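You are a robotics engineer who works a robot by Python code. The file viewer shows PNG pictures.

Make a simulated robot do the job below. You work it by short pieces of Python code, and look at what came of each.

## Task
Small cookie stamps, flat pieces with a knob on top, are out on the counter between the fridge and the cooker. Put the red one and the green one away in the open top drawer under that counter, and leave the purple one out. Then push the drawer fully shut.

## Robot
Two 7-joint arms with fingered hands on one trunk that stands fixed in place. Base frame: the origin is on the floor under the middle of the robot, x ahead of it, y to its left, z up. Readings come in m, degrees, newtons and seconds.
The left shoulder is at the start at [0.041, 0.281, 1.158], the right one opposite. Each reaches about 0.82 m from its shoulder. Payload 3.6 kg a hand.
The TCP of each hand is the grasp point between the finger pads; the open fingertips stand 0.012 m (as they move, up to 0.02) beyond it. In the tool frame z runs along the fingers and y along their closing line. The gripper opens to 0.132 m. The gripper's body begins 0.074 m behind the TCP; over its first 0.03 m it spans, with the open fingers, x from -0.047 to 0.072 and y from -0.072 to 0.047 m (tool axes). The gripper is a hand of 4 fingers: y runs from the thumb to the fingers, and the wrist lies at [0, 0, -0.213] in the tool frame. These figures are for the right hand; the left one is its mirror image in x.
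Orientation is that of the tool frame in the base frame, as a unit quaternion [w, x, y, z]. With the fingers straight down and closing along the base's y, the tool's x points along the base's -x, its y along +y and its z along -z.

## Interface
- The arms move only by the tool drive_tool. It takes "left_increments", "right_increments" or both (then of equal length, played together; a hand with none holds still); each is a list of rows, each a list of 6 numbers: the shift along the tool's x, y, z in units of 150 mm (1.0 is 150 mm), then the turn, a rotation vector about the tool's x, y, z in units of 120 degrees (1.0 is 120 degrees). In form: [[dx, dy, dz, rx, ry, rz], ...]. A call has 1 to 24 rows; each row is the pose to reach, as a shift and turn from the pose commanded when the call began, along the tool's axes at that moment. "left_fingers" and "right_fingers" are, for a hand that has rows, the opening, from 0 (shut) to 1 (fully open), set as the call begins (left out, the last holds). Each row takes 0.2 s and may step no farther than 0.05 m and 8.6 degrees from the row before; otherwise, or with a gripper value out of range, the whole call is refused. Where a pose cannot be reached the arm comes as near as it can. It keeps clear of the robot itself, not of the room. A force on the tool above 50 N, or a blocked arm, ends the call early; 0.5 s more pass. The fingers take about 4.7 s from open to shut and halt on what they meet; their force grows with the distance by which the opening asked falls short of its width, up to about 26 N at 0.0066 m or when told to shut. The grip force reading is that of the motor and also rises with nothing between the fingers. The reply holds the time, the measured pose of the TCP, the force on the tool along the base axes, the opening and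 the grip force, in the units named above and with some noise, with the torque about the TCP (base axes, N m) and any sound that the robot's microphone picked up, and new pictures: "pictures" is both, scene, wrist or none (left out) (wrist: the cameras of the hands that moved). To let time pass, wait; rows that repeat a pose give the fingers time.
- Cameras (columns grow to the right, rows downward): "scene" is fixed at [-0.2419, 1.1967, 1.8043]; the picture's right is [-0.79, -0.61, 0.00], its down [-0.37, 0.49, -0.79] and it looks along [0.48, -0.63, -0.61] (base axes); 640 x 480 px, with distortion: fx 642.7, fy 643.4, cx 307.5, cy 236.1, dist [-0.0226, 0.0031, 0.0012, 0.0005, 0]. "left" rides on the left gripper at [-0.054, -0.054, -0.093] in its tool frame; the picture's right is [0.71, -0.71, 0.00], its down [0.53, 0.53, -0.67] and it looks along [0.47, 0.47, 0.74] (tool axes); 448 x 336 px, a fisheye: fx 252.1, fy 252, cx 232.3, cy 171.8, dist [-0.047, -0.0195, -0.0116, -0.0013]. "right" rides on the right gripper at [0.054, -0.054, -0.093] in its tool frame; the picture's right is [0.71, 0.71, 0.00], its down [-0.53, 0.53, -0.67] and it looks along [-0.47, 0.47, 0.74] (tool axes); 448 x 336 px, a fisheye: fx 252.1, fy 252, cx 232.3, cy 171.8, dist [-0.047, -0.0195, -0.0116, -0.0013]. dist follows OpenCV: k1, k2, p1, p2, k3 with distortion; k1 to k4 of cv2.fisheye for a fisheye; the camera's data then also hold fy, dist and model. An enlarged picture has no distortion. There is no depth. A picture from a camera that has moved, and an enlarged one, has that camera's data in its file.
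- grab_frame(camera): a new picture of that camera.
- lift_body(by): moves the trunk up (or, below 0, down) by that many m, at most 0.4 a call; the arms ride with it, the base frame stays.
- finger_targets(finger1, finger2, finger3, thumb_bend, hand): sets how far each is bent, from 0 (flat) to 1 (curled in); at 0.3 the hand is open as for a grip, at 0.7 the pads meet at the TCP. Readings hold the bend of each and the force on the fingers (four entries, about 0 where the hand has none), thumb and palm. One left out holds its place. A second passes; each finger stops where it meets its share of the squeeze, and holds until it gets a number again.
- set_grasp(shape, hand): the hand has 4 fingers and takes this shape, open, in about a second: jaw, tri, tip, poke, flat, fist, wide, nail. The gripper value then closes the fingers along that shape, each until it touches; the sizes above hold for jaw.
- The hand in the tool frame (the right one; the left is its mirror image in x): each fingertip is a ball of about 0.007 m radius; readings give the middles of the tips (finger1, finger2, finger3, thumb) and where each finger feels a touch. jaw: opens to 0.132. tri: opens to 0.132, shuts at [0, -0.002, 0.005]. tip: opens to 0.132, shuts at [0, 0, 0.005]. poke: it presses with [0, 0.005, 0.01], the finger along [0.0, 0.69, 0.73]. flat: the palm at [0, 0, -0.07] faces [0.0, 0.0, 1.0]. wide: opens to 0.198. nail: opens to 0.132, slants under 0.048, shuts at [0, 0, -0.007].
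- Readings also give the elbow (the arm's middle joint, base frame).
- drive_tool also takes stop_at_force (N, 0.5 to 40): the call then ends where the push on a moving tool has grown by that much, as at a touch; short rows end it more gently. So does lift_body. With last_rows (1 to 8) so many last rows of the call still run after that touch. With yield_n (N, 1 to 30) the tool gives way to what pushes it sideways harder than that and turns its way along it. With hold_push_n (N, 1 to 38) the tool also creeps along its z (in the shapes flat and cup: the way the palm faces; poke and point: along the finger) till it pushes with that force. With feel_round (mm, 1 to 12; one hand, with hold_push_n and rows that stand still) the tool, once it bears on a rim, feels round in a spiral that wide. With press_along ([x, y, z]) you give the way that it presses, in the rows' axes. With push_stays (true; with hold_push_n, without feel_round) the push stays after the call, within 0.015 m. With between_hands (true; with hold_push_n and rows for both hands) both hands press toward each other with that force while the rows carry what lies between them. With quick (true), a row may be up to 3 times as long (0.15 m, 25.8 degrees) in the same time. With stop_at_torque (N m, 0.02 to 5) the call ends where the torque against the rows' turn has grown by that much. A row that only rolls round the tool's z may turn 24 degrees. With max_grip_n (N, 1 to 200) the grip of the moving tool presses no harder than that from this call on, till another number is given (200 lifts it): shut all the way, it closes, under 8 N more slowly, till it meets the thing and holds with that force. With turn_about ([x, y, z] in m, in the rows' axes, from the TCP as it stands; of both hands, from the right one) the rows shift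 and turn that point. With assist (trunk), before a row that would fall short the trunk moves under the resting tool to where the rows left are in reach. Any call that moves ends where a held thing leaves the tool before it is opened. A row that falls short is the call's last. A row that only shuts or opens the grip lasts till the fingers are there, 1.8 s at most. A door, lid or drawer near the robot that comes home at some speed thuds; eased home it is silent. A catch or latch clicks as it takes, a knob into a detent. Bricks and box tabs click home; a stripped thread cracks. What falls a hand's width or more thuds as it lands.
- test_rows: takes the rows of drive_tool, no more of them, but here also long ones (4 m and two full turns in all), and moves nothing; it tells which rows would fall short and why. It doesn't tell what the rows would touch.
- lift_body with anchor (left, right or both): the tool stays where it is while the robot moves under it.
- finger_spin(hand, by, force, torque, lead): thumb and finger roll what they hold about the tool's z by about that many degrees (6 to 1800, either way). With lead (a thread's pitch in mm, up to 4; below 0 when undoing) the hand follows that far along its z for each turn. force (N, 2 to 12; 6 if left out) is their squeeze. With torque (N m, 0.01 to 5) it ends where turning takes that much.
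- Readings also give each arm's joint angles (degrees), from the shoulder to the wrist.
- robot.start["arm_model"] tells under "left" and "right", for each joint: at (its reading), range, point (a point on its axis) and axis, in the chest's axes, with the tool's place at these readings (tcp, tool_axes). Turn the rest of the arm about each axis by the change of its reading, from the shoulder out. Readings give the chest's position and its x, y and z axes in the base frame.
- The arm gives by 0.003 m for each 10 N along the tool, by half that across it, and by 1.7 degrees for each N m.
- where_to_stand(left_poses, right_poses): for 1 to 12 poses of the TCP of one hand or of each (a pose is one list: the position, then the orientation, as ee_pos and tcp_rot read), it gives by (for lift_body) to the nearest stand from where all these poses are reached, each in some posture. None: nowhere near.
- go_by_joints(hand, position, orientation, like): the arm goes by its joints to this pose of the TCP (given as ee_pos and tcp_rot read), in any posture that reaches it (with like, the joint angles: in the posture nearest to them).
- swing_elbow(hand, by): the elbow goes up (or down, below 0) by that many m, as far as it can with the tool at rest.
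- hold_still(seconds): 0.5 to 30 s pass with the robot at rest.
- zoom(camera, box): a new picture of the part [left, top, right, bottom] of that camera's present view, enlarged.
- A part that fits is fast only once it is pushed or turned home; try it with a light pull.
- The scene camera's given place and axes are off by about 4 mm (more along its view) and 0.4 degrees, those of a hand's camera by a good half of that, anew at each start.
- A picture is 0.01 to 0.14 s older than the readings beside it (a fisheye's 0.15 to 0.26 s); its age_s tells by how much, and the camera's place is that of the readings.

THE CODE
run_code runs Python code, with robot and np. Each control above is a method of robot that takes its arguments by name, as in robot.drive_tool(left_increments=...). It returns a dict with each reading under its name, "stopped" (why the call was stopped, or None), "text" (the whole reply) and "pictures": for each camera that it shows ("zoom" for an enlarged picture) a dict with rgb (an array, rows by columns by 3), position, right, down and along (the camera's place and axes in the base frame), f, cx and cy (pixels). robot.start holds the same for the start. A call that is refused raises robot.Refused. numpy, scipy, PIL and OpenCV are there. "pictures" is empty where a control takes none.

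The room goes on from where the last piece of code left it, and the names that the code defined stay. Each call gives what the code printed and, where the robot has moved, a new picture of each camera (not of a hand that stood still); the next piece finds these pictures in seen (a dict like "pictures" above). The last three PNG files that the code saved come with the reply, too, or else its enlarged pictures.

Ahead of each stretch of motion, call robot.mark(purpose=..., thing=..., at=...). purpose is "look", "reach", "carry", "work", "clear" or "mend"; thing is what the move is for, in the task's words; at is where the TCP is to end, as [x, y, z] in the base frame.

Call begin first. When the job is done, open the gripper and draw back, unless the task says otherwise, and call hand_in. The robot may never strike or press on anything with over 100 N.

Request:
begin()

```text
The code runs in /workdir/runs/start0.
clock: 0.0
left_ee_pos: [0.3202, 0.4431, 1.1508]
left_tcp_rot: [-0.001, 0.0, 1.0, 0.0]
left_wrist_force: [-0.6, -0.4, -0.7]
left_ft_torque: [-0.02, 0.02, -0.01]
left_gripper_width: 0.1319
left_finger_force: 0.1
left_shape: jaw
left_bend: [0.3, 0.3, 0.3, 0.3]
left_finger forces: [0.0, 0.0, 0.0, 0.0, 0.0, 0.0]
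left_fingertips: [[-0.0731, 0.0003, 0.0046], [0.0002, 0.0731, 0.0043], [0.073, 0.0006, 0.0048], [0.0001, -0.0737, 0.005]]
left_joint angles: [46.7, 98.2, -10.6, 112.2, -65.6, 115.1, -52.2]
left_elbow: [0.1033, 0.5792, 1.2334]
right_ee_pos: [0.4119, 0.0768, 1.211]
right_tcp_rot: [0.0, 0.0, 1.0, 0.0]
right_wrist_force: [0.3, 0.3, 1.4]
right_ft_torque: [0.0, 0.01, 0.0]
right_gripper_width: 0.1321
right_finger_force: 0.1
right_shape: jaw
right_bend: [0.3, 0.3, 0.3, 0.3]
right_finger forces: [0.0, 0.0, 0.0, 0.0, 0.0, 0.0]
right_fingertips: [[0.072, -0.0002, 0.005], [-0.0005, 0.0721, 0.0046], [-0.0718, 0.0004, 0.0055], [0.0001, -0.073, 0.0053]]
right_joint angles: [116.8, 8.7, -51.6, 52.4, 97.9, -115.2, -15.9]
right_elbow: [0.3125, -0.1633, 1.3016]
trunk travel left (down, up): [-0.429, 0.247]
chest position: [0.0062, 0.0006, 1.1515]
chest axes: [[0.9996, 0.0, -0.0281], [0.0, 1.0, -0.0001], [0.0281, 0.0001, 0.9996]]
at 0 s; pictures: scene, right, left
```

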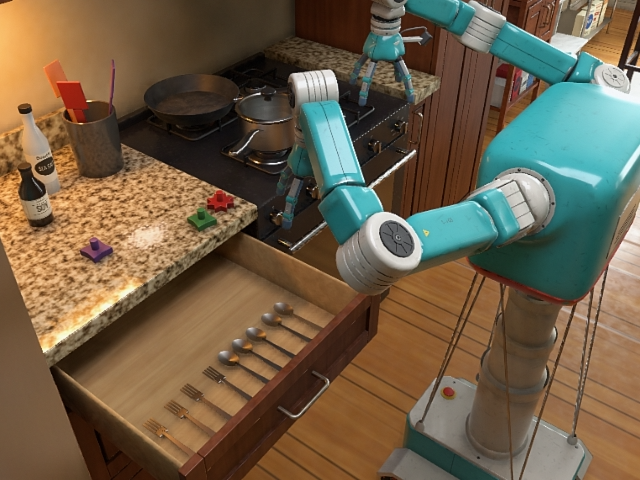

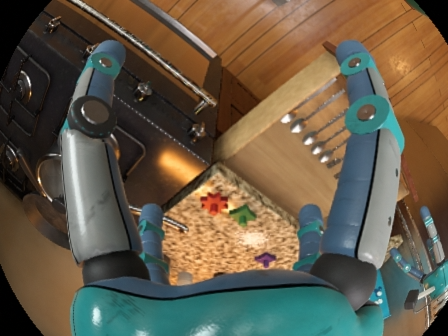

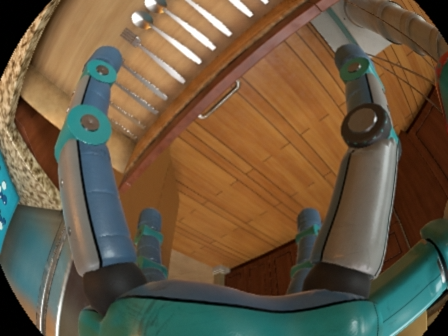

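```python
print(robot.start.keys())
for k,v in robot.start['pictures'].items():
    print(k,{a:b for a,b in v.items() if a!='rgb'})
print(robot.start['arm_model'])
z1=robot.zoom(camera='scene',box=[170,175,250,235])
print({a:b for a,b in z1['pictures']['zoom'].items() if a!='rgb'})
z2=robot.zoom(camera='right',box=[185,170,285,245])
print({a:b for a,b in z2['pictures']['zoom'].items() if a!='rgb'})
z3=robot.zoom(camera='scene',box=[30,200,404,480])
```

```text
dict_keys(['stopped', 'text', 'clock', 'left_ee_pos', 'left_tcp_rot', 'left_wrist_force', 'left_ft_torque', 'left_gripper_width', 'left_finger_force', 'left_shape', 'left_bend', 'left_finger forces', 'left_fingertips', 'left_joint angles', 'left_elbow', 'right_ee_pos', 'right_tcp_rot', 'right_wrist_force', 'right_ft_torque', 'right_gripper_width', 'right_finger_force', 'right_shape', 'right_bend', 'right_finger forces', 'right_fingertips', 'right_joint angles', 'right_elbow', 'trunk travel left (down, up)', 'chest position', 'chest axes', 'pictures', 'arm_model'])
scene {'position': array([-0.2419,  1.1967,  1.8043]), 'right': array([-0.7935, -0.6086,  0.    ]), 'down': array([-0.3724,  0.4856, -0.7909]), 'along': array([ 0.4813, -0.6276, -0.6119]), 'f': 642.7, 'cx': 307.5, 'cy': 236.1, 'fy': 643.4, 'dist': array([-0.0226,  0.0031,  0.0012,  0.0005,  0.    ]), 'model': 'radial', 'age_s': 0.035}
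right {'position': array([0.3569, 0.0242, 1.3032]), 'right': array([-7.076e-01,  7.066e-01, -4.000e-04]), 'down': array([0.5258, 0.527 , 0.6676]), 'along': array([ 0.4719,  0.4722, -0.7445]), 'f': 252.1, 'cx': 232.3, 'cy': 171.8, 'fy': 252.0, 'dist': array([-0.047 , -0.0195, -0.0116, -0.0013]), 'model': 'fisheye', 'age_s': 0.233}
left {'position': array([0.374 , 0.3898, 1.2428]), 'right': array([-0.7068, -0.7074, -0.    ]), 'down': array([-0.526 ,  0.5254,  0.6687]), 'along': array([-0.4731,  0.4727, -0.7435]), 'f': 252.1, 'cx': 232.3, 'cy': 171.8, 'fy': 252.0, 'dist': array([-0.047 , -0.0195, -0.0116, -0.0013]), 'model': 'fisheye', 'age_s': 0.209}
{'left': {'at': [46.71, 98.18, -10.59, 112.2, -65.6, 115.08, -52.16], 'range': [[-66.0, 170.0], [-23.0, 147.0], [-147.0, 147.0], [2.0, 144.0], [-164.0, 164.0], [-115.0, 115.0], [-172.0, 172.0]], 'point': [[0.0191, 0.2145, 0.0015], [0.0337, 0.2807, 0.0076], [0.0444, 0.3719, 0.0253], [0.0927, 0.579, 0.0829], [0.1695, 0.5519, 0.1351], [0.3071, 0.4431, 0.222], [0.3087, 0.4431, 0.167]], 'axis': [[0.0002, -0.9553, -0.2956], [0.6852, -0.2152, 0.6959], [-0.1138, -0.9753, -0.1895], [0.5812, 0.0893, -0.8088], [-0.7031, 0.5556, -0.4438], [0.6132, 0.7897, 0.0172], [-0.0281, 0.0001, 0.9996]], 'slides': [False, False, False, False, False, False, False], 'tcp': [0.3131, 0.4431, 0.0092], 'tool_axes': [[-0.9996, 0.0001, -0.0281], [0.0001, 1.0, -0.0001], [0.0281, -0.0001, -0.9996]]}, 'right': {'at': [116.77, 8.73, -51.58, 52.4, 97.86, -115.2, -15.85], 'range': [[-66.0, 170.0], [-23.0, 147.0], [-147.0, 147.0], [2.0, 144.0], [-164.0, 164.0], [-115.0, 115.0], [-172.0, 172.0]], 'point': [[0.0191, -0.2147, 0.0015], [0.037, -0.2741, 0.0293], [0.1196, -0.2486, 0.0652], [0.3013, -0.1632, 0.1561], [0.3502, -0.0926, 0.2004], [0.3962, 0.0779, 0.2851], [0.3978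, 0.0779, 0.2301]], 'axis': [[-0.0002, -0.9554, 0.2954], [0.4511, -0.2638, -0.8526], [0.8828, 0.2722, 0.3828], [-0.2719, -0.3685, 0.889], [0.2352, 0.8703, 0.4327], [0.9616, -0.2733, 0.027], [0.0281, 0.0001, -0.9996]], 'slides': [False, False, False, False, False, False, False], 'tcp': [0.4022, 0.0779, 0.0723], 'tool_axes': [[-0.9996, 0.0001, -0.0281], [0.0001, 1.0, 0.0001], [0.0281, 0.0001, -0.9996]]}}
{'position': array([-0.2419,  1.1967,  1.8043]), 'right': array([-0.7935, -0.6086,  0.    ]), 'down': array([-0.3724,  0.4856, -0.7909]), 'along': array([ 0.4813, -0.6276, -0.6119]), 'f': 5125.3, 'cx': 1098.5, 'cy': 488.1, 'age_s': 0.035}
{'position': array([0.3569, 0.0242, 1.3032]), 'right': array([-7.076e-01,  7.066e-01, -4.000e-04]), 'down': array([0.5258, 0.527 , 0.6676]), 'along': array([ 0.4719,  0.4722, -0.7445]), 'f': 1075.0, 'cx': 211.3, 'cy': 63.4, 'age_s': 0.233}
at 0 s; pictures: 002_zoom.png, 003_zoom.png, 004_zoom.png
```

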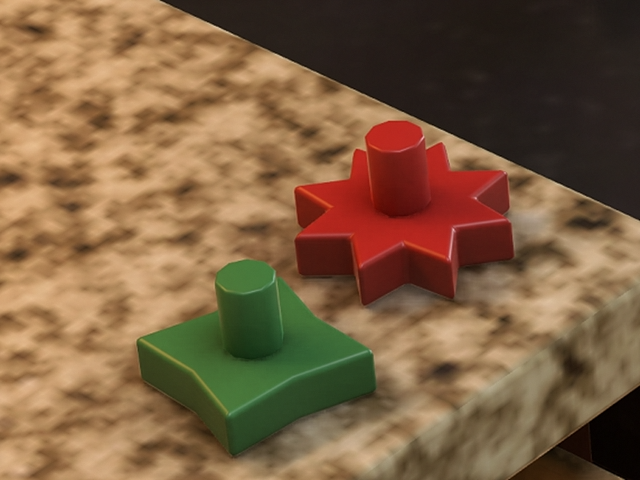

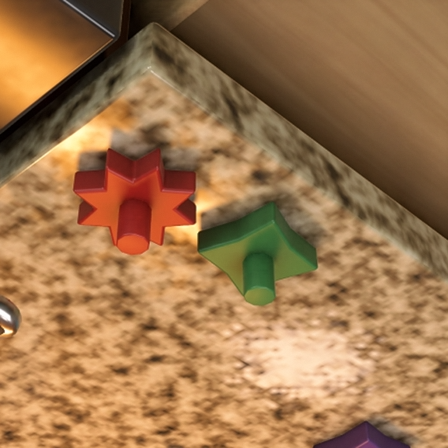

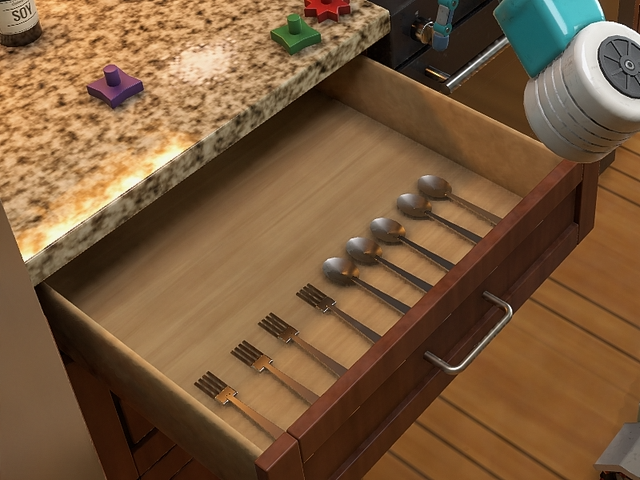

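```python
import cv2
from PIL import Image
from scipy.spatial.transform import Rotation as Rot
def ray(p,u,v):
    f=p['f'];fy=p.get('fy',f)
    K=np.array([[f,0,p['cx']],[0,fy,p['cy']],[0,0,1]])
    pt=np.array([[[u,v]]],float)
    if p.get('model')=='fisheye': x,y=cv2.fisheye.undistortPoints(pt,K,np.array(p['dist']))[0,0]
    elif 'dist' in p: x,y=cv2.undistortPoints(pt,K,np.array(p['dist']))[0,0]
    else: x,y=(u-p['cx'])/f,(v-p['cy'])/fy
    d=x*np.array(p['right'])+y*np.array(p['down'])+np.array(p['along'])
    return np.array(p['position']),d/np.linalg.norm(d)
def tri(*rs):
    A=np.zeros((3,3));b=np.zeros(3)
    for o,d in rs:
        M=np.eye(3)-np.outer(d,d);A+=M;b+=M@o
    x=np.linalg.solve(A,b)
    return x.round(4),[round(float(np.linalg.norm(np.cross(x-o,d))),4) for o,d in rs]
def onplane(r,val,ax=2):
    o,d=r;return (o+d*(val-o[ax])/d[ax]).round(4)
def proj(p,X):
    X=np.atleast_2d(X)-p['position']
    c=np.stack([X@p['right'],X@p['down'],X@p['along']],1)
    f=p['f'];fy=p.get('fy',f)
    K=np.array([[f,0,p['cx']],[0,fy,p['cy']],[0,0,1]])
    if p.get('model')=='fisheye': return cv2.fisheye.projectPoints(c[None],np.zeros(3),np.zeros(3),K,np.array(p['dist']))[0][0]
    return cv2.projectPoints(c,np.zeros(3),np.zeros(3),K,np.array(p.get('dist',np.zeros(5))))[0][:,0]
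Z1=z1['pictures']['zoom'];Z2=z2['pictures']['zoom'];Z3=z3['pictures']['zoom']
print('red top',tri(ray(Z1,395,136),ray(Z2,133,244)))
print('green top',tri(ray(Z1,245,276),ray(Z2,259,296)))
print('green corner',tri(ray(Z1,372,351),ray(Z2,200,251)), tri(ray(Z1,372,351),ray(Z2,274,220)))
print('green corner',tri(ray(Z1,229,417),ray(Z2,317,266)))
S=robot.start['pictures']
print('counter corner',tri(ray(S['scene'],257,206),ray(Z2,150,68)))
def zoom(cam,box):
    return robot.zoom(camera=cam,box=box)['pictures']['zoom']
Z4=zoom('right',[200,30,400,180])
Z5=zoom('left',[90,0,290,150])
Z6=zoom('scene',[240,270,400,430])
```

```text
red top (array([0.702 , 0.3109, 0.9482]), [0.0011, 0.0011])
green top (array([0.6858, 0.39  , 0.9485]), [0.001, 0.001])
green corner (array([0.6862, 0.3555, 0.9179]), [0.0156, 0.0156]) (array([0.656 , 0.3712, 0.9237]), [0.0014, 0.0014])
green corner (array([0.6666, 0.4189, 0.9233]), [0.0014, 0.0014])
counter corner (array([0.6329, 0.2566, 0.9069]), [0.0008, 0.0008])
at 0 s; pictures: 005_zoom.png, 006_zoom.png, 007_zoom.png
```

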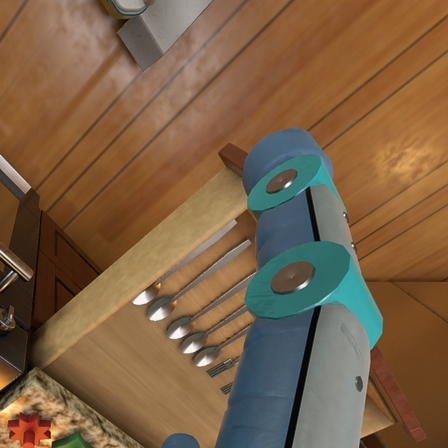

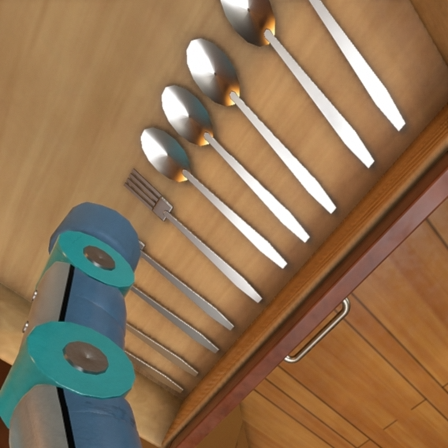

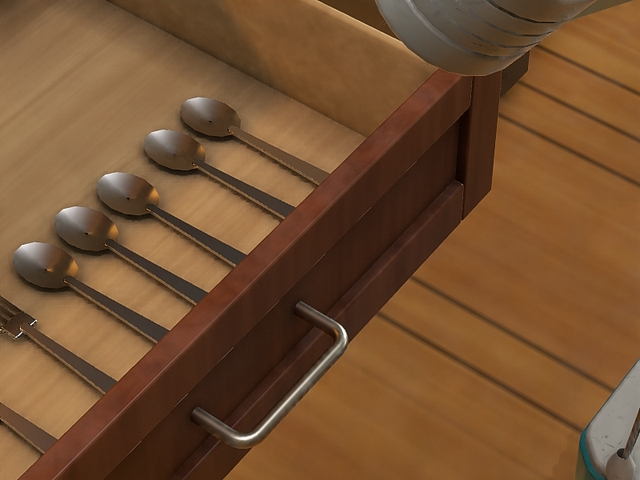

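```python
print('spoon5 neck',tri(ray(Z6,70,281),ray(Z5,186,174)))
print('spoon4 neck',tri(ray(Z6,110,243),ray(Z5,209,136)))
print('spoon3 neck',tri(ray(Z6,151,208),ray(Z5,235,96)))
print('spoon5 tip',tri(ray(Z6,16,249),ray(Z5,144,129)))
print('fork neck',tri(ray(Z6,24,329),ray(Z5,166,213)))
print('handle corner R',tri(ray(Z6,342,337),ray(Z5,346,311)))
print('handle corner L',tri(ray(Z6,244,442),ray(Z5,295,360)))
for uv in [(257,206),(150,279),(50,351)]:
    print('counter edge',onplane(ray(S['scene'],*uv),0.908))
for uv in [(389,12),(29,263)]:
    print('counter edge',onplane(ray(Z3,*uv),0.908))
for z in (0.85,0.86,0.87,0.88):
    print(z,'front top scene',[onplane(ray(Z3,*uv),z) for uv in [(256,461),(267,474),(565,160),(583,163)]])
    print(z,'front top left',[onplane(ray(Z5,*uv),z) for uv in [(448,150),(448,172),(178,440),(196,444)]])
    print(z,'side top scene',[onplane(ray(Z3,*uv),z) for uv in [(364,56),(556,160),(44,285),(258,452)]])
print('purple',onplane(ray(Z3,110,70),0.948))
Z7=zoom('scene',[20,320,234,480])
Z8=zoom('scene',[190,100,350,260])
```

```text
spoon5 neck (array([0.4501, 0.5488, 0.7304]), [0.0009, 0.0009])
spoon4 neck (array([0.4509, 0.503 , 0.7297]), [0.0, 0.0])
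spoon3 neck (array([0.4497, 0.4578, 0.7297]), [0.0, 0.0])
spoon5 tip (array([0.5035, 0.5474, 0.7264]), [0.0008, 0.0008])
fork neck (array([0.4475, 0.5999, 0.7281]), [0.0009, 0.0009])
handle corner R (array([0.2332, 0.5136, 0.7941]), [0.0007, 0.0007])
handle corner L (array([0.2336, 0.6128, 0.7877]), [0.0023, 0.0023])
counter edge [0.6329 0.2573 0.908 ]
counter edge [0.6363 0.5955 0.908 ]
counter edge [0.6311 0.845  0.908 ]
counter edge [0.6322 0.2592 0.908 ]
counter edge [0.6306 0.8533 0.908 ]
0.85 front top scene [array([0.2932, 0.8485, 0.85  ]), array([0.2746, 0.8517, 0.85  ]), array([0.2937, 0.31  , 0.85  ]), array([0.2723, 0.3007, 0.85  ])]
0.85 front top left [array([0.2892, 0.3453, 0.85  ]), array([0.2767, 0.3537, 0.85  ]), array([0.2843, 0.7896, 0.85  ]), array([0.2627, 0.7786, 0.85  ])]
0.85 side top scene [array([0.6449, 0.3034, 0.85  ]), array([0.3028, 0.317 , 0.85  ]), array([0.6453, 0.8404, 0.85  ]), array([0.2988, 0.8405, 0.85  ])]
0.86 front top scene [array([0.2876, 0.8522, 0.86  ]), array([0.2692, 0.8554, 0.86  ]), array([0.2881, 0.3193, 0.86  ]), array([0.267 , 0.3101, 0.86  ])]
0.86 front top left [array([0.2914, 0.3464, 0.86  ]), array([0.2792, 0.3546, 0.86  ]), array([0.2866, 0.7794, 0.86  ]), array([0.2656, 0.7687, 0.86  ])]
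0.86 side top scene [array([0.6356, 0.3128, 0.86  ]), array([0.2971, 0.3263, 0.86  ]), array([0.636 , 0.8441, 0.86  ]), array([0.2931, 0.8443, 0.86  ])]
0.87 front top scene [array([0.282 , 0.8558, 0.87  ]), array([0.2638, 0.859 , 0.87  ]), array([0.2825, 0.3286, 0.87  ]), array([0.2616, 0.3195, 0.87  ])]
0.87 front top left [array([0.2935, 0.3475, 0.87  ]), array([0.2817, 0.3555, 0.87  ]), array([0.2888, 0.7693, 0.87  ]), array([0.2684, 0.7588, 0.87  ])]
0.87 side top scene [array([0.6263, 0.3221, 0.87  ]), array([0.2914, 0.3355, 0.87  ]), array([0.6267, 0.8478, 0.87  ]), array([0.2875, 0.848 , 0.87  ])]
0.88 front top scene [array([0.2764, 0.8595, 0.88  ]), array([0.2584, 0.8626, 0.88  ]), array([0.2768, 0.3379, 0.88  ]), array([0.2562, 0.3289, 0.88  ])]
0.88 front top left [array([0.2957, 0.3487, 0.88  ]), array([0.2841, 0.3564, 0.88  ]), array([0.2911, 0.7591, 0.88  ]), array([0.2712, 0.7489, 0.88  ])]
0.88 side top scene [array([0.617 , 0.3315, 0.88  ]), array([0.2857, 0.3447, 0.88  ]), array([0.6174, 0.8516, 0.88  ]), array([0.2818, 0.8517, 0.88  ])]
purple [0.7898 0.613  0.948 ]
at 0 s; pictures: 008_zoom.png, 009_zoom.png
```

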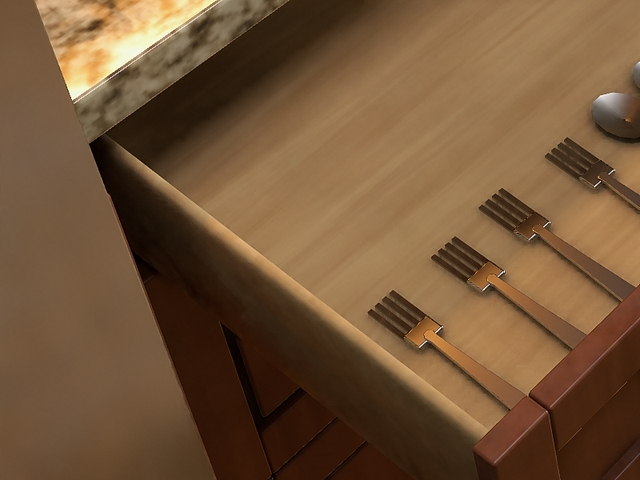

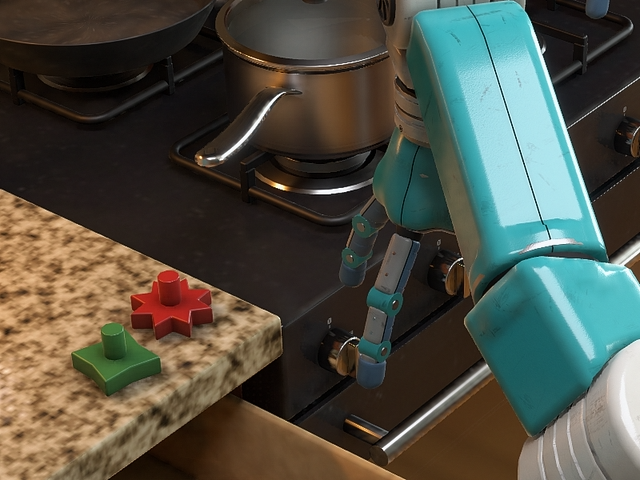

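```python
print('pot handle tip',tri(ray(Z8,200,160),ray(Z2,17,320)))
def Rdown(yaw=0,tilt=0):
    R0=Rot.from_quat([0,1,0,0])
    return Rot.from_euler('y',-tilt,degrees=True)*Rot.from_euler('z',yaw,degrees=True)*R0
def q(R):
    x,y,z,w=R.as_quat();return [float(w),float(x),float(y),float(z)]
def fromq(a): return Rot.from_quat([a[1],a[2],a[3],a[0]])
print(Rdown(0,20).as_matrix().round(2))
for yaw in (0,-45,-90,-135,90,180):
  for tilt in (0,10,20):
    R=Rdown(yaw,tilt)
    poses=[[0.702,0.311,0.938]+q(R),[0.686,0.39,0.938]+q(R),[0.69,0.311,1.0]+q(R),[0.555,0.42,0.752]+q(R),[0.555,0.52,0.752]+q(R)]
    r=robot.where_to_stand(left_poses=poses)
    print(yaw,tilt,r['text'])
```

```text
pot handle tip (array([0.7123, 0.2531, 1.0213]), [0.0037, 0.0037])
[[-0.94  0.    0.34]
 [ 0.    1.    0.  ]
 [-0.34  0.   -0.94]]
0 0 by: None
0 10 by: None
0 20 by: None
-45 0 by: None
-45 10 by: None
-45 20 by: None
-90 0 by: None
-90 10 by: None
-90 20 by: None
-135 0 by: None
-135 10 by: None
-135 20 by: None
90 0 by: None
90 10 by: None
90 20 by: None
180 0 by: None
180 10 by: None
180 20 by: None
at 0 s; pictures: scene
```

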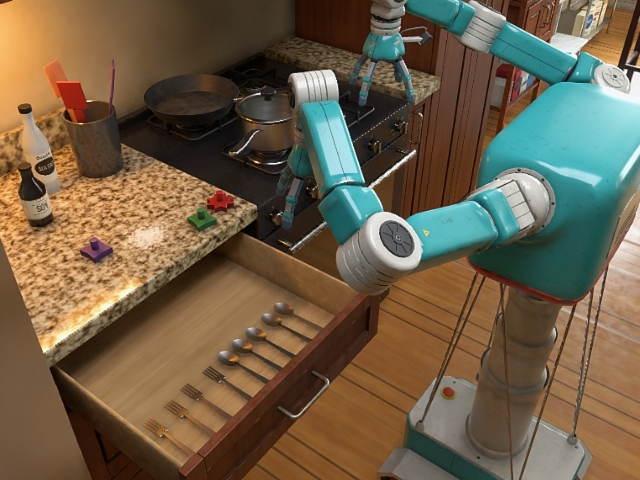

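```python
for name,p in [('red',[0.702,0.311,0.938]),('green',[0.686,0.39,0.938]),('up',[0.68,0.32,0.99]),('place',[0.555,0.42,0.752]),('place2',[0.555,0.52,0.752])]:
  for tilt in (0,10,20,30,40,50):
    print(name,tilt,[robot.where_to_stand(left_poses=[p+q(Rdown(yaw,tilt))])['by'] for yaw in (0,90,-90)])
Z9=zoom('right',[120,175,210,245])
Z10=zoom('scene',[215,115,275,165])
```

```text
red 0 [None, None, None]
red 10 [None, None, None]
red 20 [None, None, None]
red 30 [-0.1, -0.1, -0.1]
red 40 [-0.1, -0.1, -0.1]
red 50 [-0.1, -0.1, -0.1]
green 0 [None, None, None]
green 10 [None, None, None]
green 20 [None, None, None]
green 30 [-0.1, -0.1, -0.1]
green 40 [-0.1, -0.1, -0.1]
green 50 [-0.1, -0.1, -0.1]
up 0 [None, None, None]
up 10 [None, None, None]
up 20 [0.0, 0.0, 0.0]
up 30 [0.0, 0.0, 0.0]
up 40 [0.0, 0.0, 0.0]
up 50 [0.0, 0.0, 0.0]
place 0 [-0.3, -0.3, -0.3]
place 10 [-0.2, -0.2, -0.2]
place 20 [-0.1, -0.1, -0.1]
place 30 [0.0, 0.0, 0.0]
place 40 [0.0, 0.0, 0.0]
place 50 [0.0, 0.0, 0.0]
place2 0 [-0.3, -0.3, -0.3]
place2 10 [-0.3, -0.3, -0.3]
place2 20 [-0.2, -0.2, -0.2]
place2 30 [-0.1, -0.1, -0.1]
place2 40 [-0.1, -0.1, -0.1]
place2 50 [-0.1, -0.1, -0.1]
at 0 s; pictures: scene, 119_zoom.png, 120_zoom.png
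```

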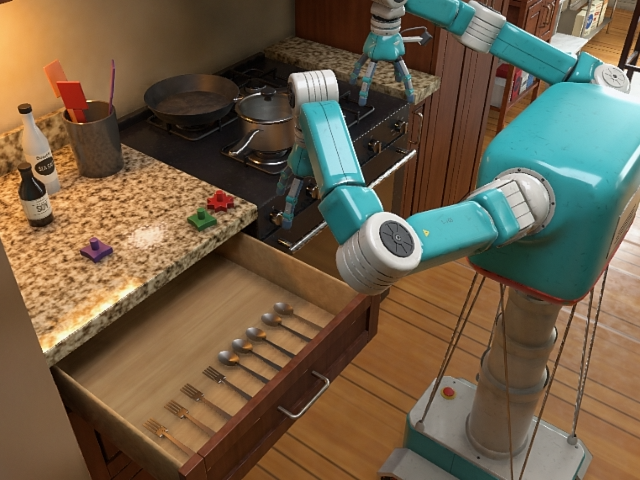

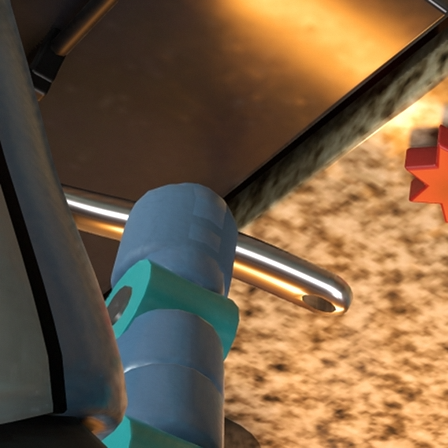

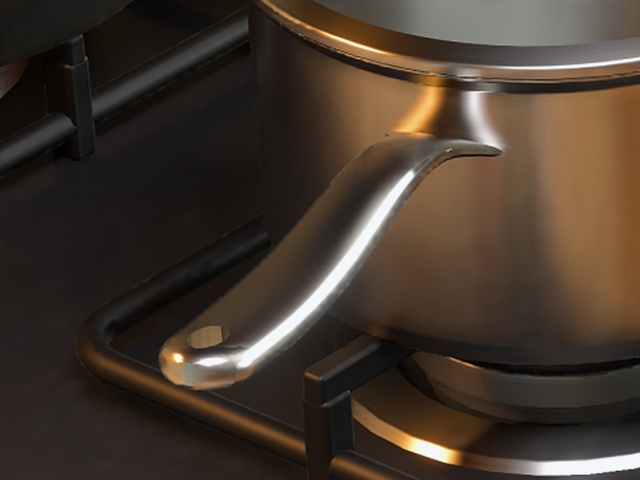

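```python
print('pot handle hole',tri(ray(Z10,208,336),ray(Z9,318,303)))
print('pot handle tip',tri(ray(Z10,175,372),ray(Z9,351,303)))
print(onplane(ray(Z9,70,205),1.03),onplane(ray(Z10,390,160),1.03))
from scipy.optimize import least_squares
AM=robot.start['arm_model']['left']
def fk(qj,chest_p,chest_R):
    R=np.eye(3);t=np.zeros(3);pts=[]
    for i in range(7):
        p=np.array(AM['point'][i]);a=np.array(AM['axis'][i])
        pts.append(R@p+t)
        Ri=Rot.from_rotvec(a/np.linalg.norm(a)*np.radians(qj[i]-AM['at'][i])).as_matrix()
        t=R@(p-Ri@p)+t;R=R@Ri
    tcp=R@np.array(AM['tcp'])+t
    Rt=R@np.array(AM['tool_axes']).T
    return chest_p+chest_R@tcp,chest_R@Rt,[chest_p+chest_R@p for p in pts]
cp=np.array(robot.start['chest position']);cR=np.array(robot.start['chest axes']).T
a=fk(AM['at'],cp,cR);print(a[0],a[1].round(3),np.array(a[2]).round(3))
a=fk(AM['at'],cp,cR.T);print(a[0],a[1].round(3),np.array(a[2]).round(3))
Z11=zoom('scene',[320,0,460,115])
Z12=zoom('scene',[250,60,410,240])
Z13=zoom('right',[350,190,448,336])
```

```text
pot handle hole (array([0.7146, 0.2405, 1.0261]), [0.0011, 0.0011])
pot handle tip (array([0.7117, 0.255 , 1.0221]), [0.0026, 0.0026])
[0.7236 0.1278 1.03  ] [0.7357 0.1485 1.03  ]
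[0.31943328 0.44370092 1.1518539 ] [[-1.  0. -0.]
 [ 0.  1. -0.]
 [-0. -0. -1.]] [[0.025 0.215 1.152]
 [0.04  0.281 1.158]
 [0.051 0.373 1.176]
 [0.101 0.58  1.232]
 [0.179 0.553 1.282]
 [0.319 0.444 1.365]
 [0.319 0.444 1.31 ]]
[0.31891624 0.44369908 1.16953874] [[-0.998  0.     0.056]
 [ 0.     1.    -0.   ]
 [-0.056  0.    -0.998]] [[0.025 0.215 1.154]
 [0.04  0.281 1.16 ]
 [0.05  0.372 1.178]
 [0.097 0.58  1.237]
 [0.172 0.552 1.291]
 [0.307 0.444 1.382]
 [0.31  0.444 1.327]]
at 0 s; pictures: 122_zoom.png, 123_zoom.png, 124_zoom.png
```

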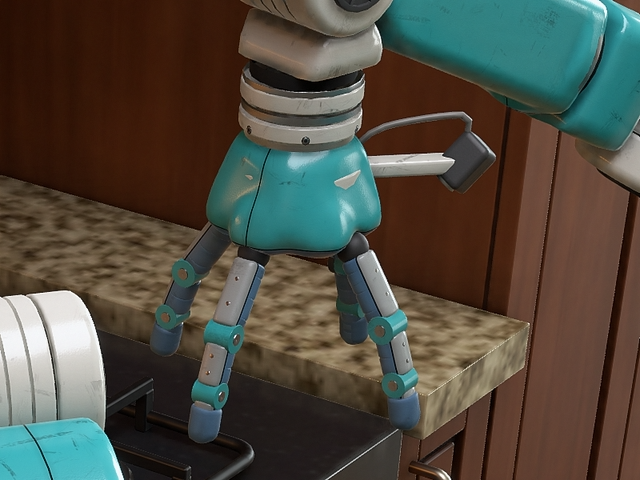

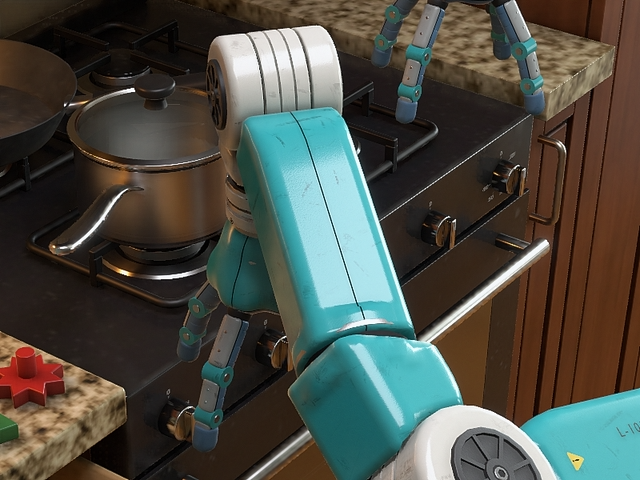

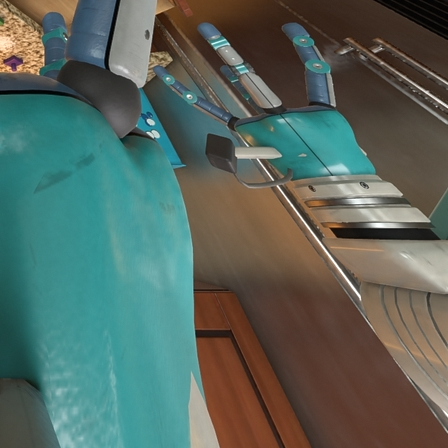

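```python
from scipy.spatial.transform import Slerp
from scipy.interpolate import CubicSpline, PchipInterpolator
def Rt(tilt,az=0,roll=45):
    return Rot.from_euler('z',az,degrees=True)*Rdown(roll,tilt)
state={'p':np.array(robot.start['left_ee_pos']),'R':fromq(robot.start['left_tcp_rot'])}
def rows(poses):
    p0,R0=state['p'],state['R']
    return [[float(v) for v in list(R0.inv().apply(np.array(p)-p0)/0.15)+list((R0.inv()*R).as_rotvec(degrees=True)/120)] for p,R in poses]
for tilt in (20,23,26,30):
    for name,p,az in [('red',[0.699,0.312,0.947],-12),('green',[0.683,0.39,0.947],5)]:
        R=Rt(tilt,az);zt=R.apply([0,0,1])
        ps=[(np.array(p)-0.06*zt,R),(p,R),(np.array(p)+[-0.01,0,0.03],R),([0.555,0.42,0.97],R),([0.555,0.42,0.76],R),([0.555,0.52,0.76],R)]
        r=robot.test_rows(left_increments=rows(ps))
        print(tilt,name,r['text'])
```

```text
20 red every row is in reach
left fingertips at the last pose, as now bent (base frame): [[0.615, 0.56, 0.774], [0.521, 0.58, 0.739], [0.499, 0.479, 0.739], [0.594, 0.459, 0.774]]
20 green every row is in reach
left fingertips at the last pose, as now bent (base frame): [[0.601, 0.576, 0.774], [0.504, 0.567, 0.739], [0.513, 0.465, 0.739], [0.61, 0.473, 0.774]]
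23 red every row is in reach
left fingertips at the last pose, as now bent (base frame): [[0.615, 0.56, 0.777], [0.522, 0.58, 0.736], [0.5, 0.479, 0.736], [0.593, 0.459, 0.777]]
23 green every row is in reach
left fingertips at the last pose, as now bent (base frame): [[0.6, 0.576, 0.777], [0.506, 0.567, 0.736], [0.515, 0.465, 0.736], [0.609, 0.473, 0.777]]
26 red every row is in reach
left fingertips at the last pose, as now bent (base frame): [[0.614, 0.56, 0.779], [0.523, 0.58, 0.734], [0.502, 0.479, 0.734], [0.592, 0.459, 0.779]]
26 green every row is in reach
left fingertips at the last pose, as now bent (base frame): [[0.599, 0.576, 0.779], [0.507, 0.568, 0.734], [0.516, 0.465, 0.734], [0.608, 0.473, 0.779]]
30 red every row is in reach
left fingertips at the last pose, as now bent (base frame): [[0.612, 0.561, 0.783], [0.525, 0.579, 0.731], [0.504, 0.478, 0.731], [0.591, 0.46, 0.783]]
30 green every row is in reach
left fingertips at the last pose, as now bent (base frame): [[0.598, 0.576, 0.783], [0.509, 0.568, 0.731], [0.518, 0.465, 0.731], [0.607, 0.473, 0.783]]
at 0 s; pictures: scene
```

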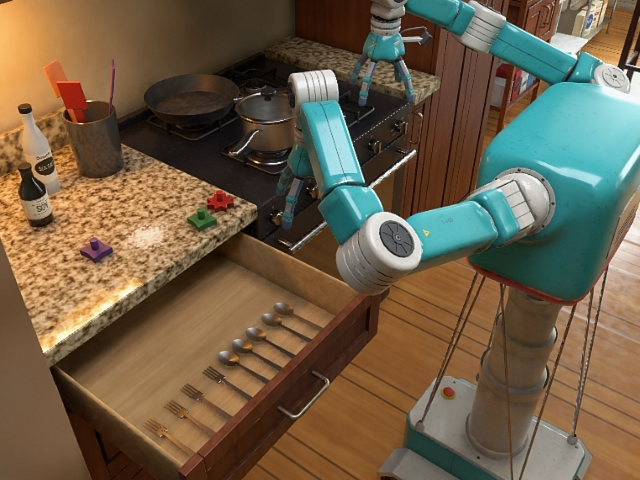

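```python
def smooth(n):
    t=np.arange(1,n+1)/n;return t*t*(3-2*t)
def line(p1,R1,n):
    p0,R0=state['p'],state['R'];sl=Slerp([0,1],Rot.concatenate([R0,R1]))
    return [(p0+(np.array(p1)-p0)*s,sl(s)) for s in smooth(n)]
def go(poses,**k):
    global last
    r=robot.drive_tool(left_increments=rows(poses),**k);last=r
    if r['stopped']:
        state['p']=np.array(r['left_ee_pos']);state['R']=fromq(r['left_tcp_rot'])
    else:
        state['p']=np.array(poses[-1][0],float);state['R']=poses[-1][1]
    print('\n'.join(l for l in r['text'].split('\n') if not l.startswith('right_')))
    print('cmd',np.round(poses[-1][0],4),'rot err',(poses[-1][1].inv()*fromq(r['left_tcp_rot'])).as_rotvec(degrees=True).round(2))
    return r
Rr=Rt(23,-12);zt=Rr.apply([0,0,1])
red=np.array([0.702,0.3109,0.9482])
pg=np.array([red[0],red[1],0.939])-0.009*zt
pre=pg-0.045*zt
robot.mark(purpose='reach',thing='red cookie stamp',at=pg.tolist())
r=go(line(pre,Rr,16),left_fingers=0.29)
pw=robot.grab_frame(camera='left')['pictures']['left']
u,v=proj(pw,red)[0];print(u,v)
W1=zoom('left',[int(u-60),int(v-60),int(u+60),int(v+60)])
Zs=zoom('scene',[170,115,290,235])
```

```text
clock: 4.2
left_ee_pos: [0.6799, 0.3166, 0.9917]
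left_tcp_rot: [0.176, -0.275, 0.94, -0.095]
left_wrist_force: [0.3, 0.3, 0.3]
left_ft_torque: [-0.03, -0.02, -0.02]
left_gripper_width: 0.0401
left_finger_force: 0.0
left_shape: jaw
left_bend: [0.59, 0.59, 0.59, 0.58]
left_finger forces: [0.0, 0.0, 0.0, 0.1, 0.0, 0.1]
left_fingertips: [[-0.0259, -0.0003, 0.005], [-0.0001, 0.026, 0.0047], [0.0266, 0.0003, 0.0053], [0.0001, -0.025, 0.005]]
left_joint angles: [74.5, 45.6, -49.3, 57.3, -109.3, 78.3, -34.2]
left_elbow: [0.3248, 0.4195, 1.1401]
left joints allow a turn about the tool's z of: [140.0, -220.0]
trunk travel left (down, up): [-0.429, 0.247]
chest position: [0.0065, 0.0006, 1.1511]
chest axes: [[0.9996, 0.0, -0.0284], [0.0, 1.0, -0.0001], [0.0284, 0.0001, 0.9996]]
cmd [0.6814 0.3153 0.9887] rot err [ 0.07 -0.04  0.38]
231.9618064898798 103.52387843259721
at 4 s; pictures: scene, left, 136_zoom.png, 137_zoom.png
```

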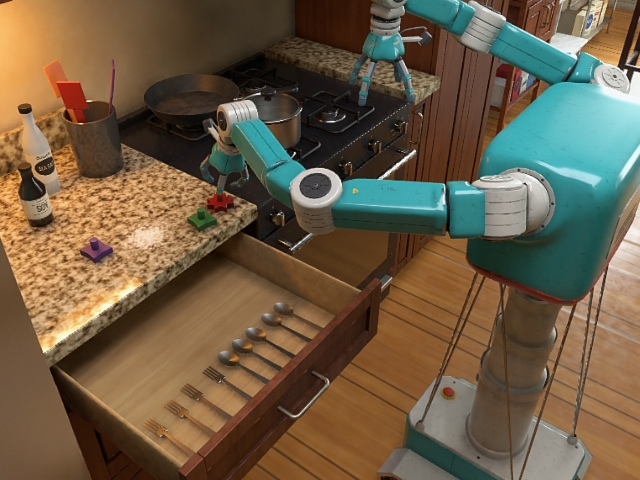

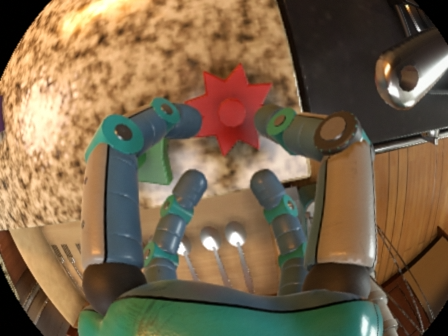

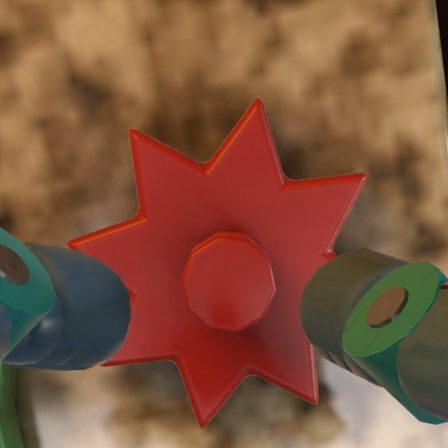

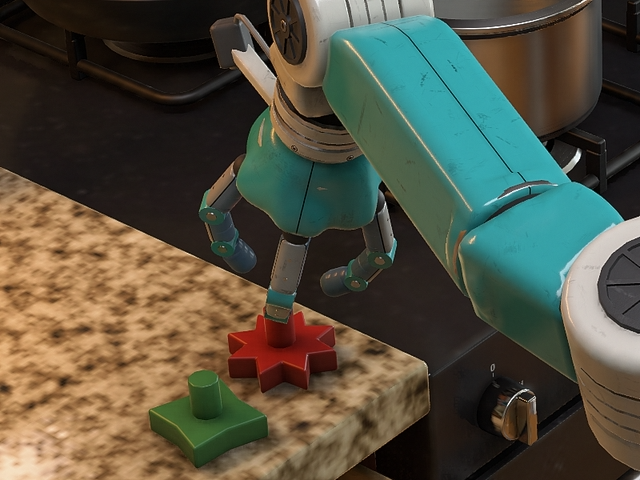

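```python
print({a:b for a,b in W1.items() if a!='rgb'})
print(tri(ray(W1,229,285),ray(Z1,395,136)),tri(ray(W1,229,285),ray(Z2,133,244)),tri(ray(W1,229,285),ray(Z1,395,136),ray(Z2,133,244)))
for z in (0.945,0.948):
    print(onplane(ray(W1,229,285),z),np.linalg.norm(onplane(ray(W1,184,285),z)-onplane(ray(W1,274,285),z)))
# star tips
for uv in [(259,98),(202,427),(366,174),(318,403),(131,128),(68,245)]:
    print(onplane(ray(W1,*uv),0.9235))
for uv in [(359,264),(452,260),(512,224),(507,172),(296,236),(296,189)]:
    print('scene',onplane(ray(Z1,*uv),0.9235))
Rm=fromq(last['left_tcp_rot']);tips=np.array(last['left_ee_pos'])+Rm.apply(last['left_fingertips'])
print(tips,proj(pw,tips),proj(Zs,tips),proj(W1,tips))
print(Rm.inv().apply(pw['position']-np.array(last['left_ee_pos'])))
```

```text
{'position': array([0.7108, 0.3083, 1.106 ]), 'right': array([-0.2128, -0.9771, -0.0029]), 'down': array([-0.9247,  0.2004,  0.3239]), 'along': array([-0.3159,  0.0716, -0.9461]), 'f': 811.4, 'cx': 228.7, 'cy': 476.0, 'age_s': 0.219}
(array([0.6974, 0.3133, 0.9528]), [0.0019, 0.0019]) (array([0.6971, 0.3102, 0.9504]), [0.0022, 0.0022]) (array([0.6986, 0.3114, 0.9502]), [0.0029, 0.0026, 0.0024])
[0.6953 0.3121 0.945 ] 0.017397988389466202
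[0.6956 0.312  0.948 ] 0.01718138527593167
[0.7286 0.2986 0.9235]
[0.663  0.3256 0.9235]
[0.7095 0.2795 0.9235]
[0.6629 0.2982 0.9235]
[0.7287 0.3257 0.9235]
[0.709  0.3449 0.9235]
scene [0.6919 0.3408 0.9235]
scene [0.6714 0.3224 0.9235]
scene [0.67   0.2977 0.9235]
scene [0.6901 0.2781 0.9235]
scene [0.7171 0.3417 0.9235]
scene [0.7347 0.3238 0.9235]
[[0.70233611 0.33020895 0.99440511]
 [0.66919847 0.33786512 0.98023824]
 [0.66086255 0.30176225 0.97932436]
 [0.69383683 0.29537138 0.99396277]] [[189.29630445 118.45605433]
 [195.66765078 178.61245009]
 [264.5105113  178.90702115]
 [269.19889187 120.16249629]] [[248.91982872 257.86246997]
 [283.26907904 303.21635508]
 [336.56514955 282.11015274]
 [300.88772821 237.82394654]] [[ 86.23522793 299.20940815]
 [109.80504504 498.1194485 ]
 [333.05298522 499.03388379]
 [350.42850928 305.5815842 ]]
[-0.05160684 -0.0533499  -0.09262134]
at 4 s; pictures: none, as the robot has not moved
```

```python
ps=np.array([robot.grab_frame(camera='left')['pictures']['left']['position'] for i in range(5)])
print(ps, state['p']+Rr.apply([-0.054,-0.054,-0.093]))
pg=np.array([0.6985,0.312,0.9405])-0.005*zt
robot.mark(purpose='reach',thing='red cookie stamp',at=pg.tolist())
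r=go(line(pg,Rr,6),stop_at_force=5)
W2=zoom('left',[172,85,292,205])
Zs=zoom('scene',[180,165,260,225])
```

```text
[[0.7108 0.3083 1.106 ]
 [0.7108 0.3083 1.106 ]
 [0.7108 0.3083 1.106 ]
 [0.7108 0.3083 1.106 ]
 [0.7108 0.3083 1.106 ]] [0.7145782  0.30822642 1.10415339]
clock: 6.6
left_ee_pos: [0.6963, 0.3117, 0.9456]
left_tcp_rot: [0.176, -0.275, 0.94, -0.095]
left_wrist_force: [-0.5, -0.2, 0.5]
left_ft_torque: [-0.01, -0.02, 0.02]
left_gripper_width: 0.0401
left_finger_force: 0.0
left_shape: jaw
left_bend: [0.59, 0.59, 0.59, 0.58]
left_finger forces: [0.0, 0.1, 0.0, 0.0, 0.0, 0.0]
left_fingertips: [[-0.0259, -0.0003, 0.005], [-0.0001, 0.026, 0.0047], [0.0266, 0.0003, 0.0053], [0.0001, -0.025, 0.005]]
left_joint angles: [73.3, 40.7, -50.8, 48.9, -110.3, 72.9, -37.9]
left_elbow: [0.3322, 0.3976, 1.1235]
left joints allow a turn about the tool's z of: [130.0, -220.0]
trunk travel left (down, up): [-0.429, 0.247]
chest position: [0.0066, 0.0006, 1.1511]
chest axes: [[0.9996, 0.0, -0.0286], [0.0, 1.0, -0.0001], [0.0286, 0.0001, 0.9996]]
cmd [0.6966 0.3124 0.9451] rot err [ 0.07 -0.04  0.38]
at 7 s; pictures: scene, left, 145_zoom.png, 146_zoom.png
```

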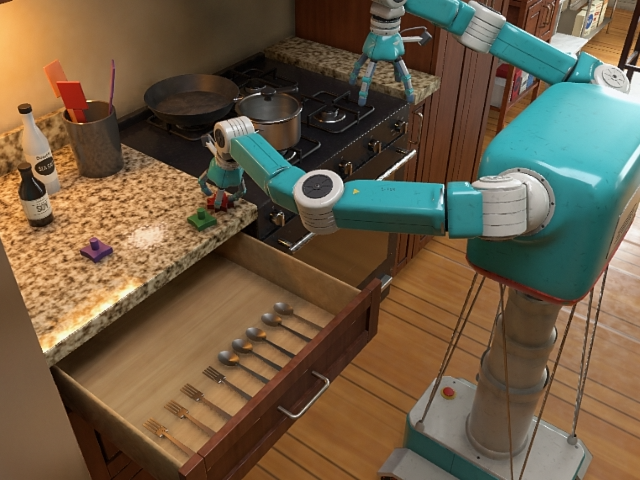

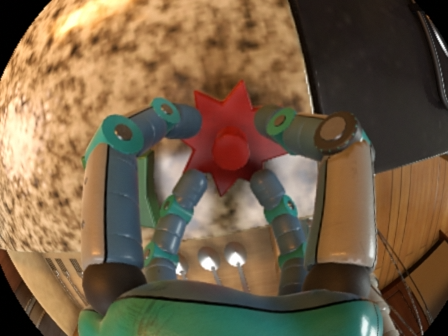

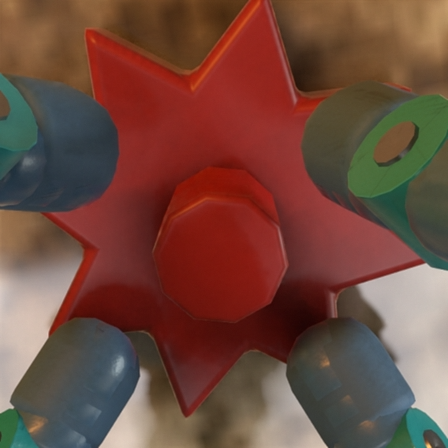

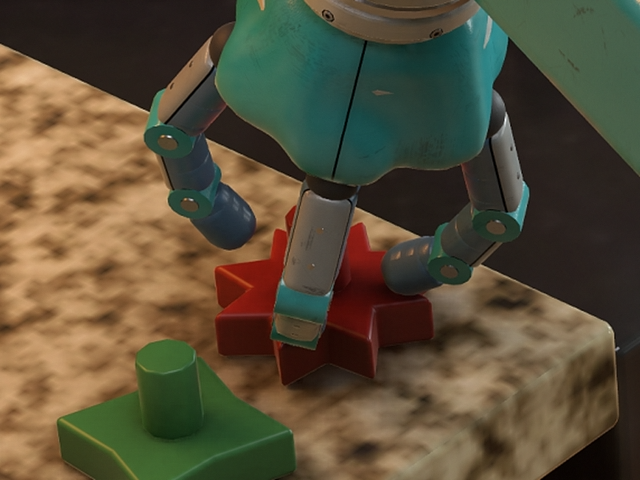

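```python
print({a:b for a,b in W2.items() if a!='rgb'})
print(tri(ray(W2,221,258),ray(W1,229,285)),tri(ray(W2,221,258),ray(Z1,395,136)),tri(ray(W2,221,258),ray(Z2,133,244)))
print(tri(ray(W2,87,28),ray(W1,131,128)),tri(ray(W2,186,417),ray(W1,202,427)))
for z in (0.944,0.948,0.952):
    print(onplane(ray(W2,221,258),z),np.linalg.norm(onplane(ray(W2,154,258),z)-onplane(ray(W2,288,262),z)),np.linalg.norm(onplane(ray(W1,184,283),z)-onplane(ray(W1,275,287),z)))
Rm=fromq(last['left_tcp_rot']);tips=np.array(last['left_ee_pos'])+Rm.apply(last['left_fingertips'])
print(tips,tips.mean(0),proj(W2,tips))
```

```text
{'position': array([0.7278, 0.3048, 1.0607]), 'right': array([-0.2132, -0.9769, -0.0037]), 'down': array([-0.9246,  0.2006,  0.3239]), 'along': array([-0.3158,  0.0725, -0.9461]), 'f': 876.3, 'cx': 225.0, 'cy': 326.5, 'age_s': 0.208}
(array([0.6933, 0.313 , 0.9231]), [0.0005, 0.0005]) (array([0.7007, 0.3122, 0.9506]), [0.0005, 0.0005]) (array([0.7002, 0.3111, 0.9481]), [0.0009, 0.0009])
(array([0.7325, 0.3295, 0.8906]), [0.0009, 0.0009]) (array([0.6571, 0.3283, 0.9004]), [0.0005, 0.0005])
[0.6987 0.3122 0.944 ] 0.018335757415498248 0.01780449381476486
[0.6997 0.3119 0.948 ] 0.017826384939184925 0.0173666346768739
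[0.7007 0.3117 0.952 ] 0.017123083834403193 0.016857639217873897
[[0.71873611 0.32530895 0.94830511]
 [0.68559847 0.33296512 0.93413824]
 [0.67726255 0.29686225 0.93322436]
 [0.71023683 0.29047138 0.94786277]] [0.69795849 0.31140192 0.94088262] [[ 84.97299649 137.20385593]
 [107.93761631 350.34268804]
 [347.43829593 351.27845956]
 [368.0238842  143.90897039]]
at 7 s; pictures: none, as the robot has not moved
```

```python
pg=state['p']+np.array([0.002,0.0003,-0.0015])
robot.mark(purpose='reach',thing='red cookie stamp',at=pg.tolist())
r=go([(pg,Rr)]*7,left_fingers=0.0,max_grip_n=10)
W3=zoom('left',[162,75,302,215])
Zs=zoom('scene',[180,165,260,225])
```

```text
clock: 8.5
left_ee_pos: [0.6979, 0.3137, 0.9453]
left_tcp_rot: [0.176, -0.276, 0.94, -0.094]
left_wrist_force: [0.4, -0.8, 0.4]
left_mean force: [-0.11, -0.38, 0.35]
left_ft_torque: [-0.01, 0.05, 0.02]
left_gripper_width: 0.0132
left_finger_force: 7.0
left_shape: jaw
left_bend: [0.67, 0.65, 0.65, 0.67]
left_finger forces: [5.3, 7.0, 6.8, 0.1, 6.4, 0.1]
left_fingertips: [[-0.0116, 0.0004, 0.0051], [-0.0003, 0.0165, 0.0058], [0.0153, 0.0005, 0.0047], [-0.0003, -0.012, 0.0049]]
left_touch: [[-0.008, -0.0001, 0.0032], [0.001, 0.0123, 0.006], [0.0105, 0.0012, 0.0073], [0.0009, -0.0066, 0.0043]]
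left_joint angles: [73.7, 40.0, -50.8, 47.2, -110.2, 72.5, -38.9]
left_elbow: [0.335, 0.3936, 1.1261]
left joints allow a turn about the tool's z of: [130.0, -220.0]
trunk travel left (down, up): [-0.429, 0.247]
chest position: [0.0065, 0.0005, 1.1511]
chest axes: [[0.9996, 0.0, -0.0284], [0.0, 1.0, 0.0], [0.0284, 0.0, 0.9996]]
cmd [0.6986 0.3127 0.9436] rot err [-0.05 -0.09  0.29]
at 8 s; pictures: scene, left, 149_zoom.png, 150_zoom.png
```

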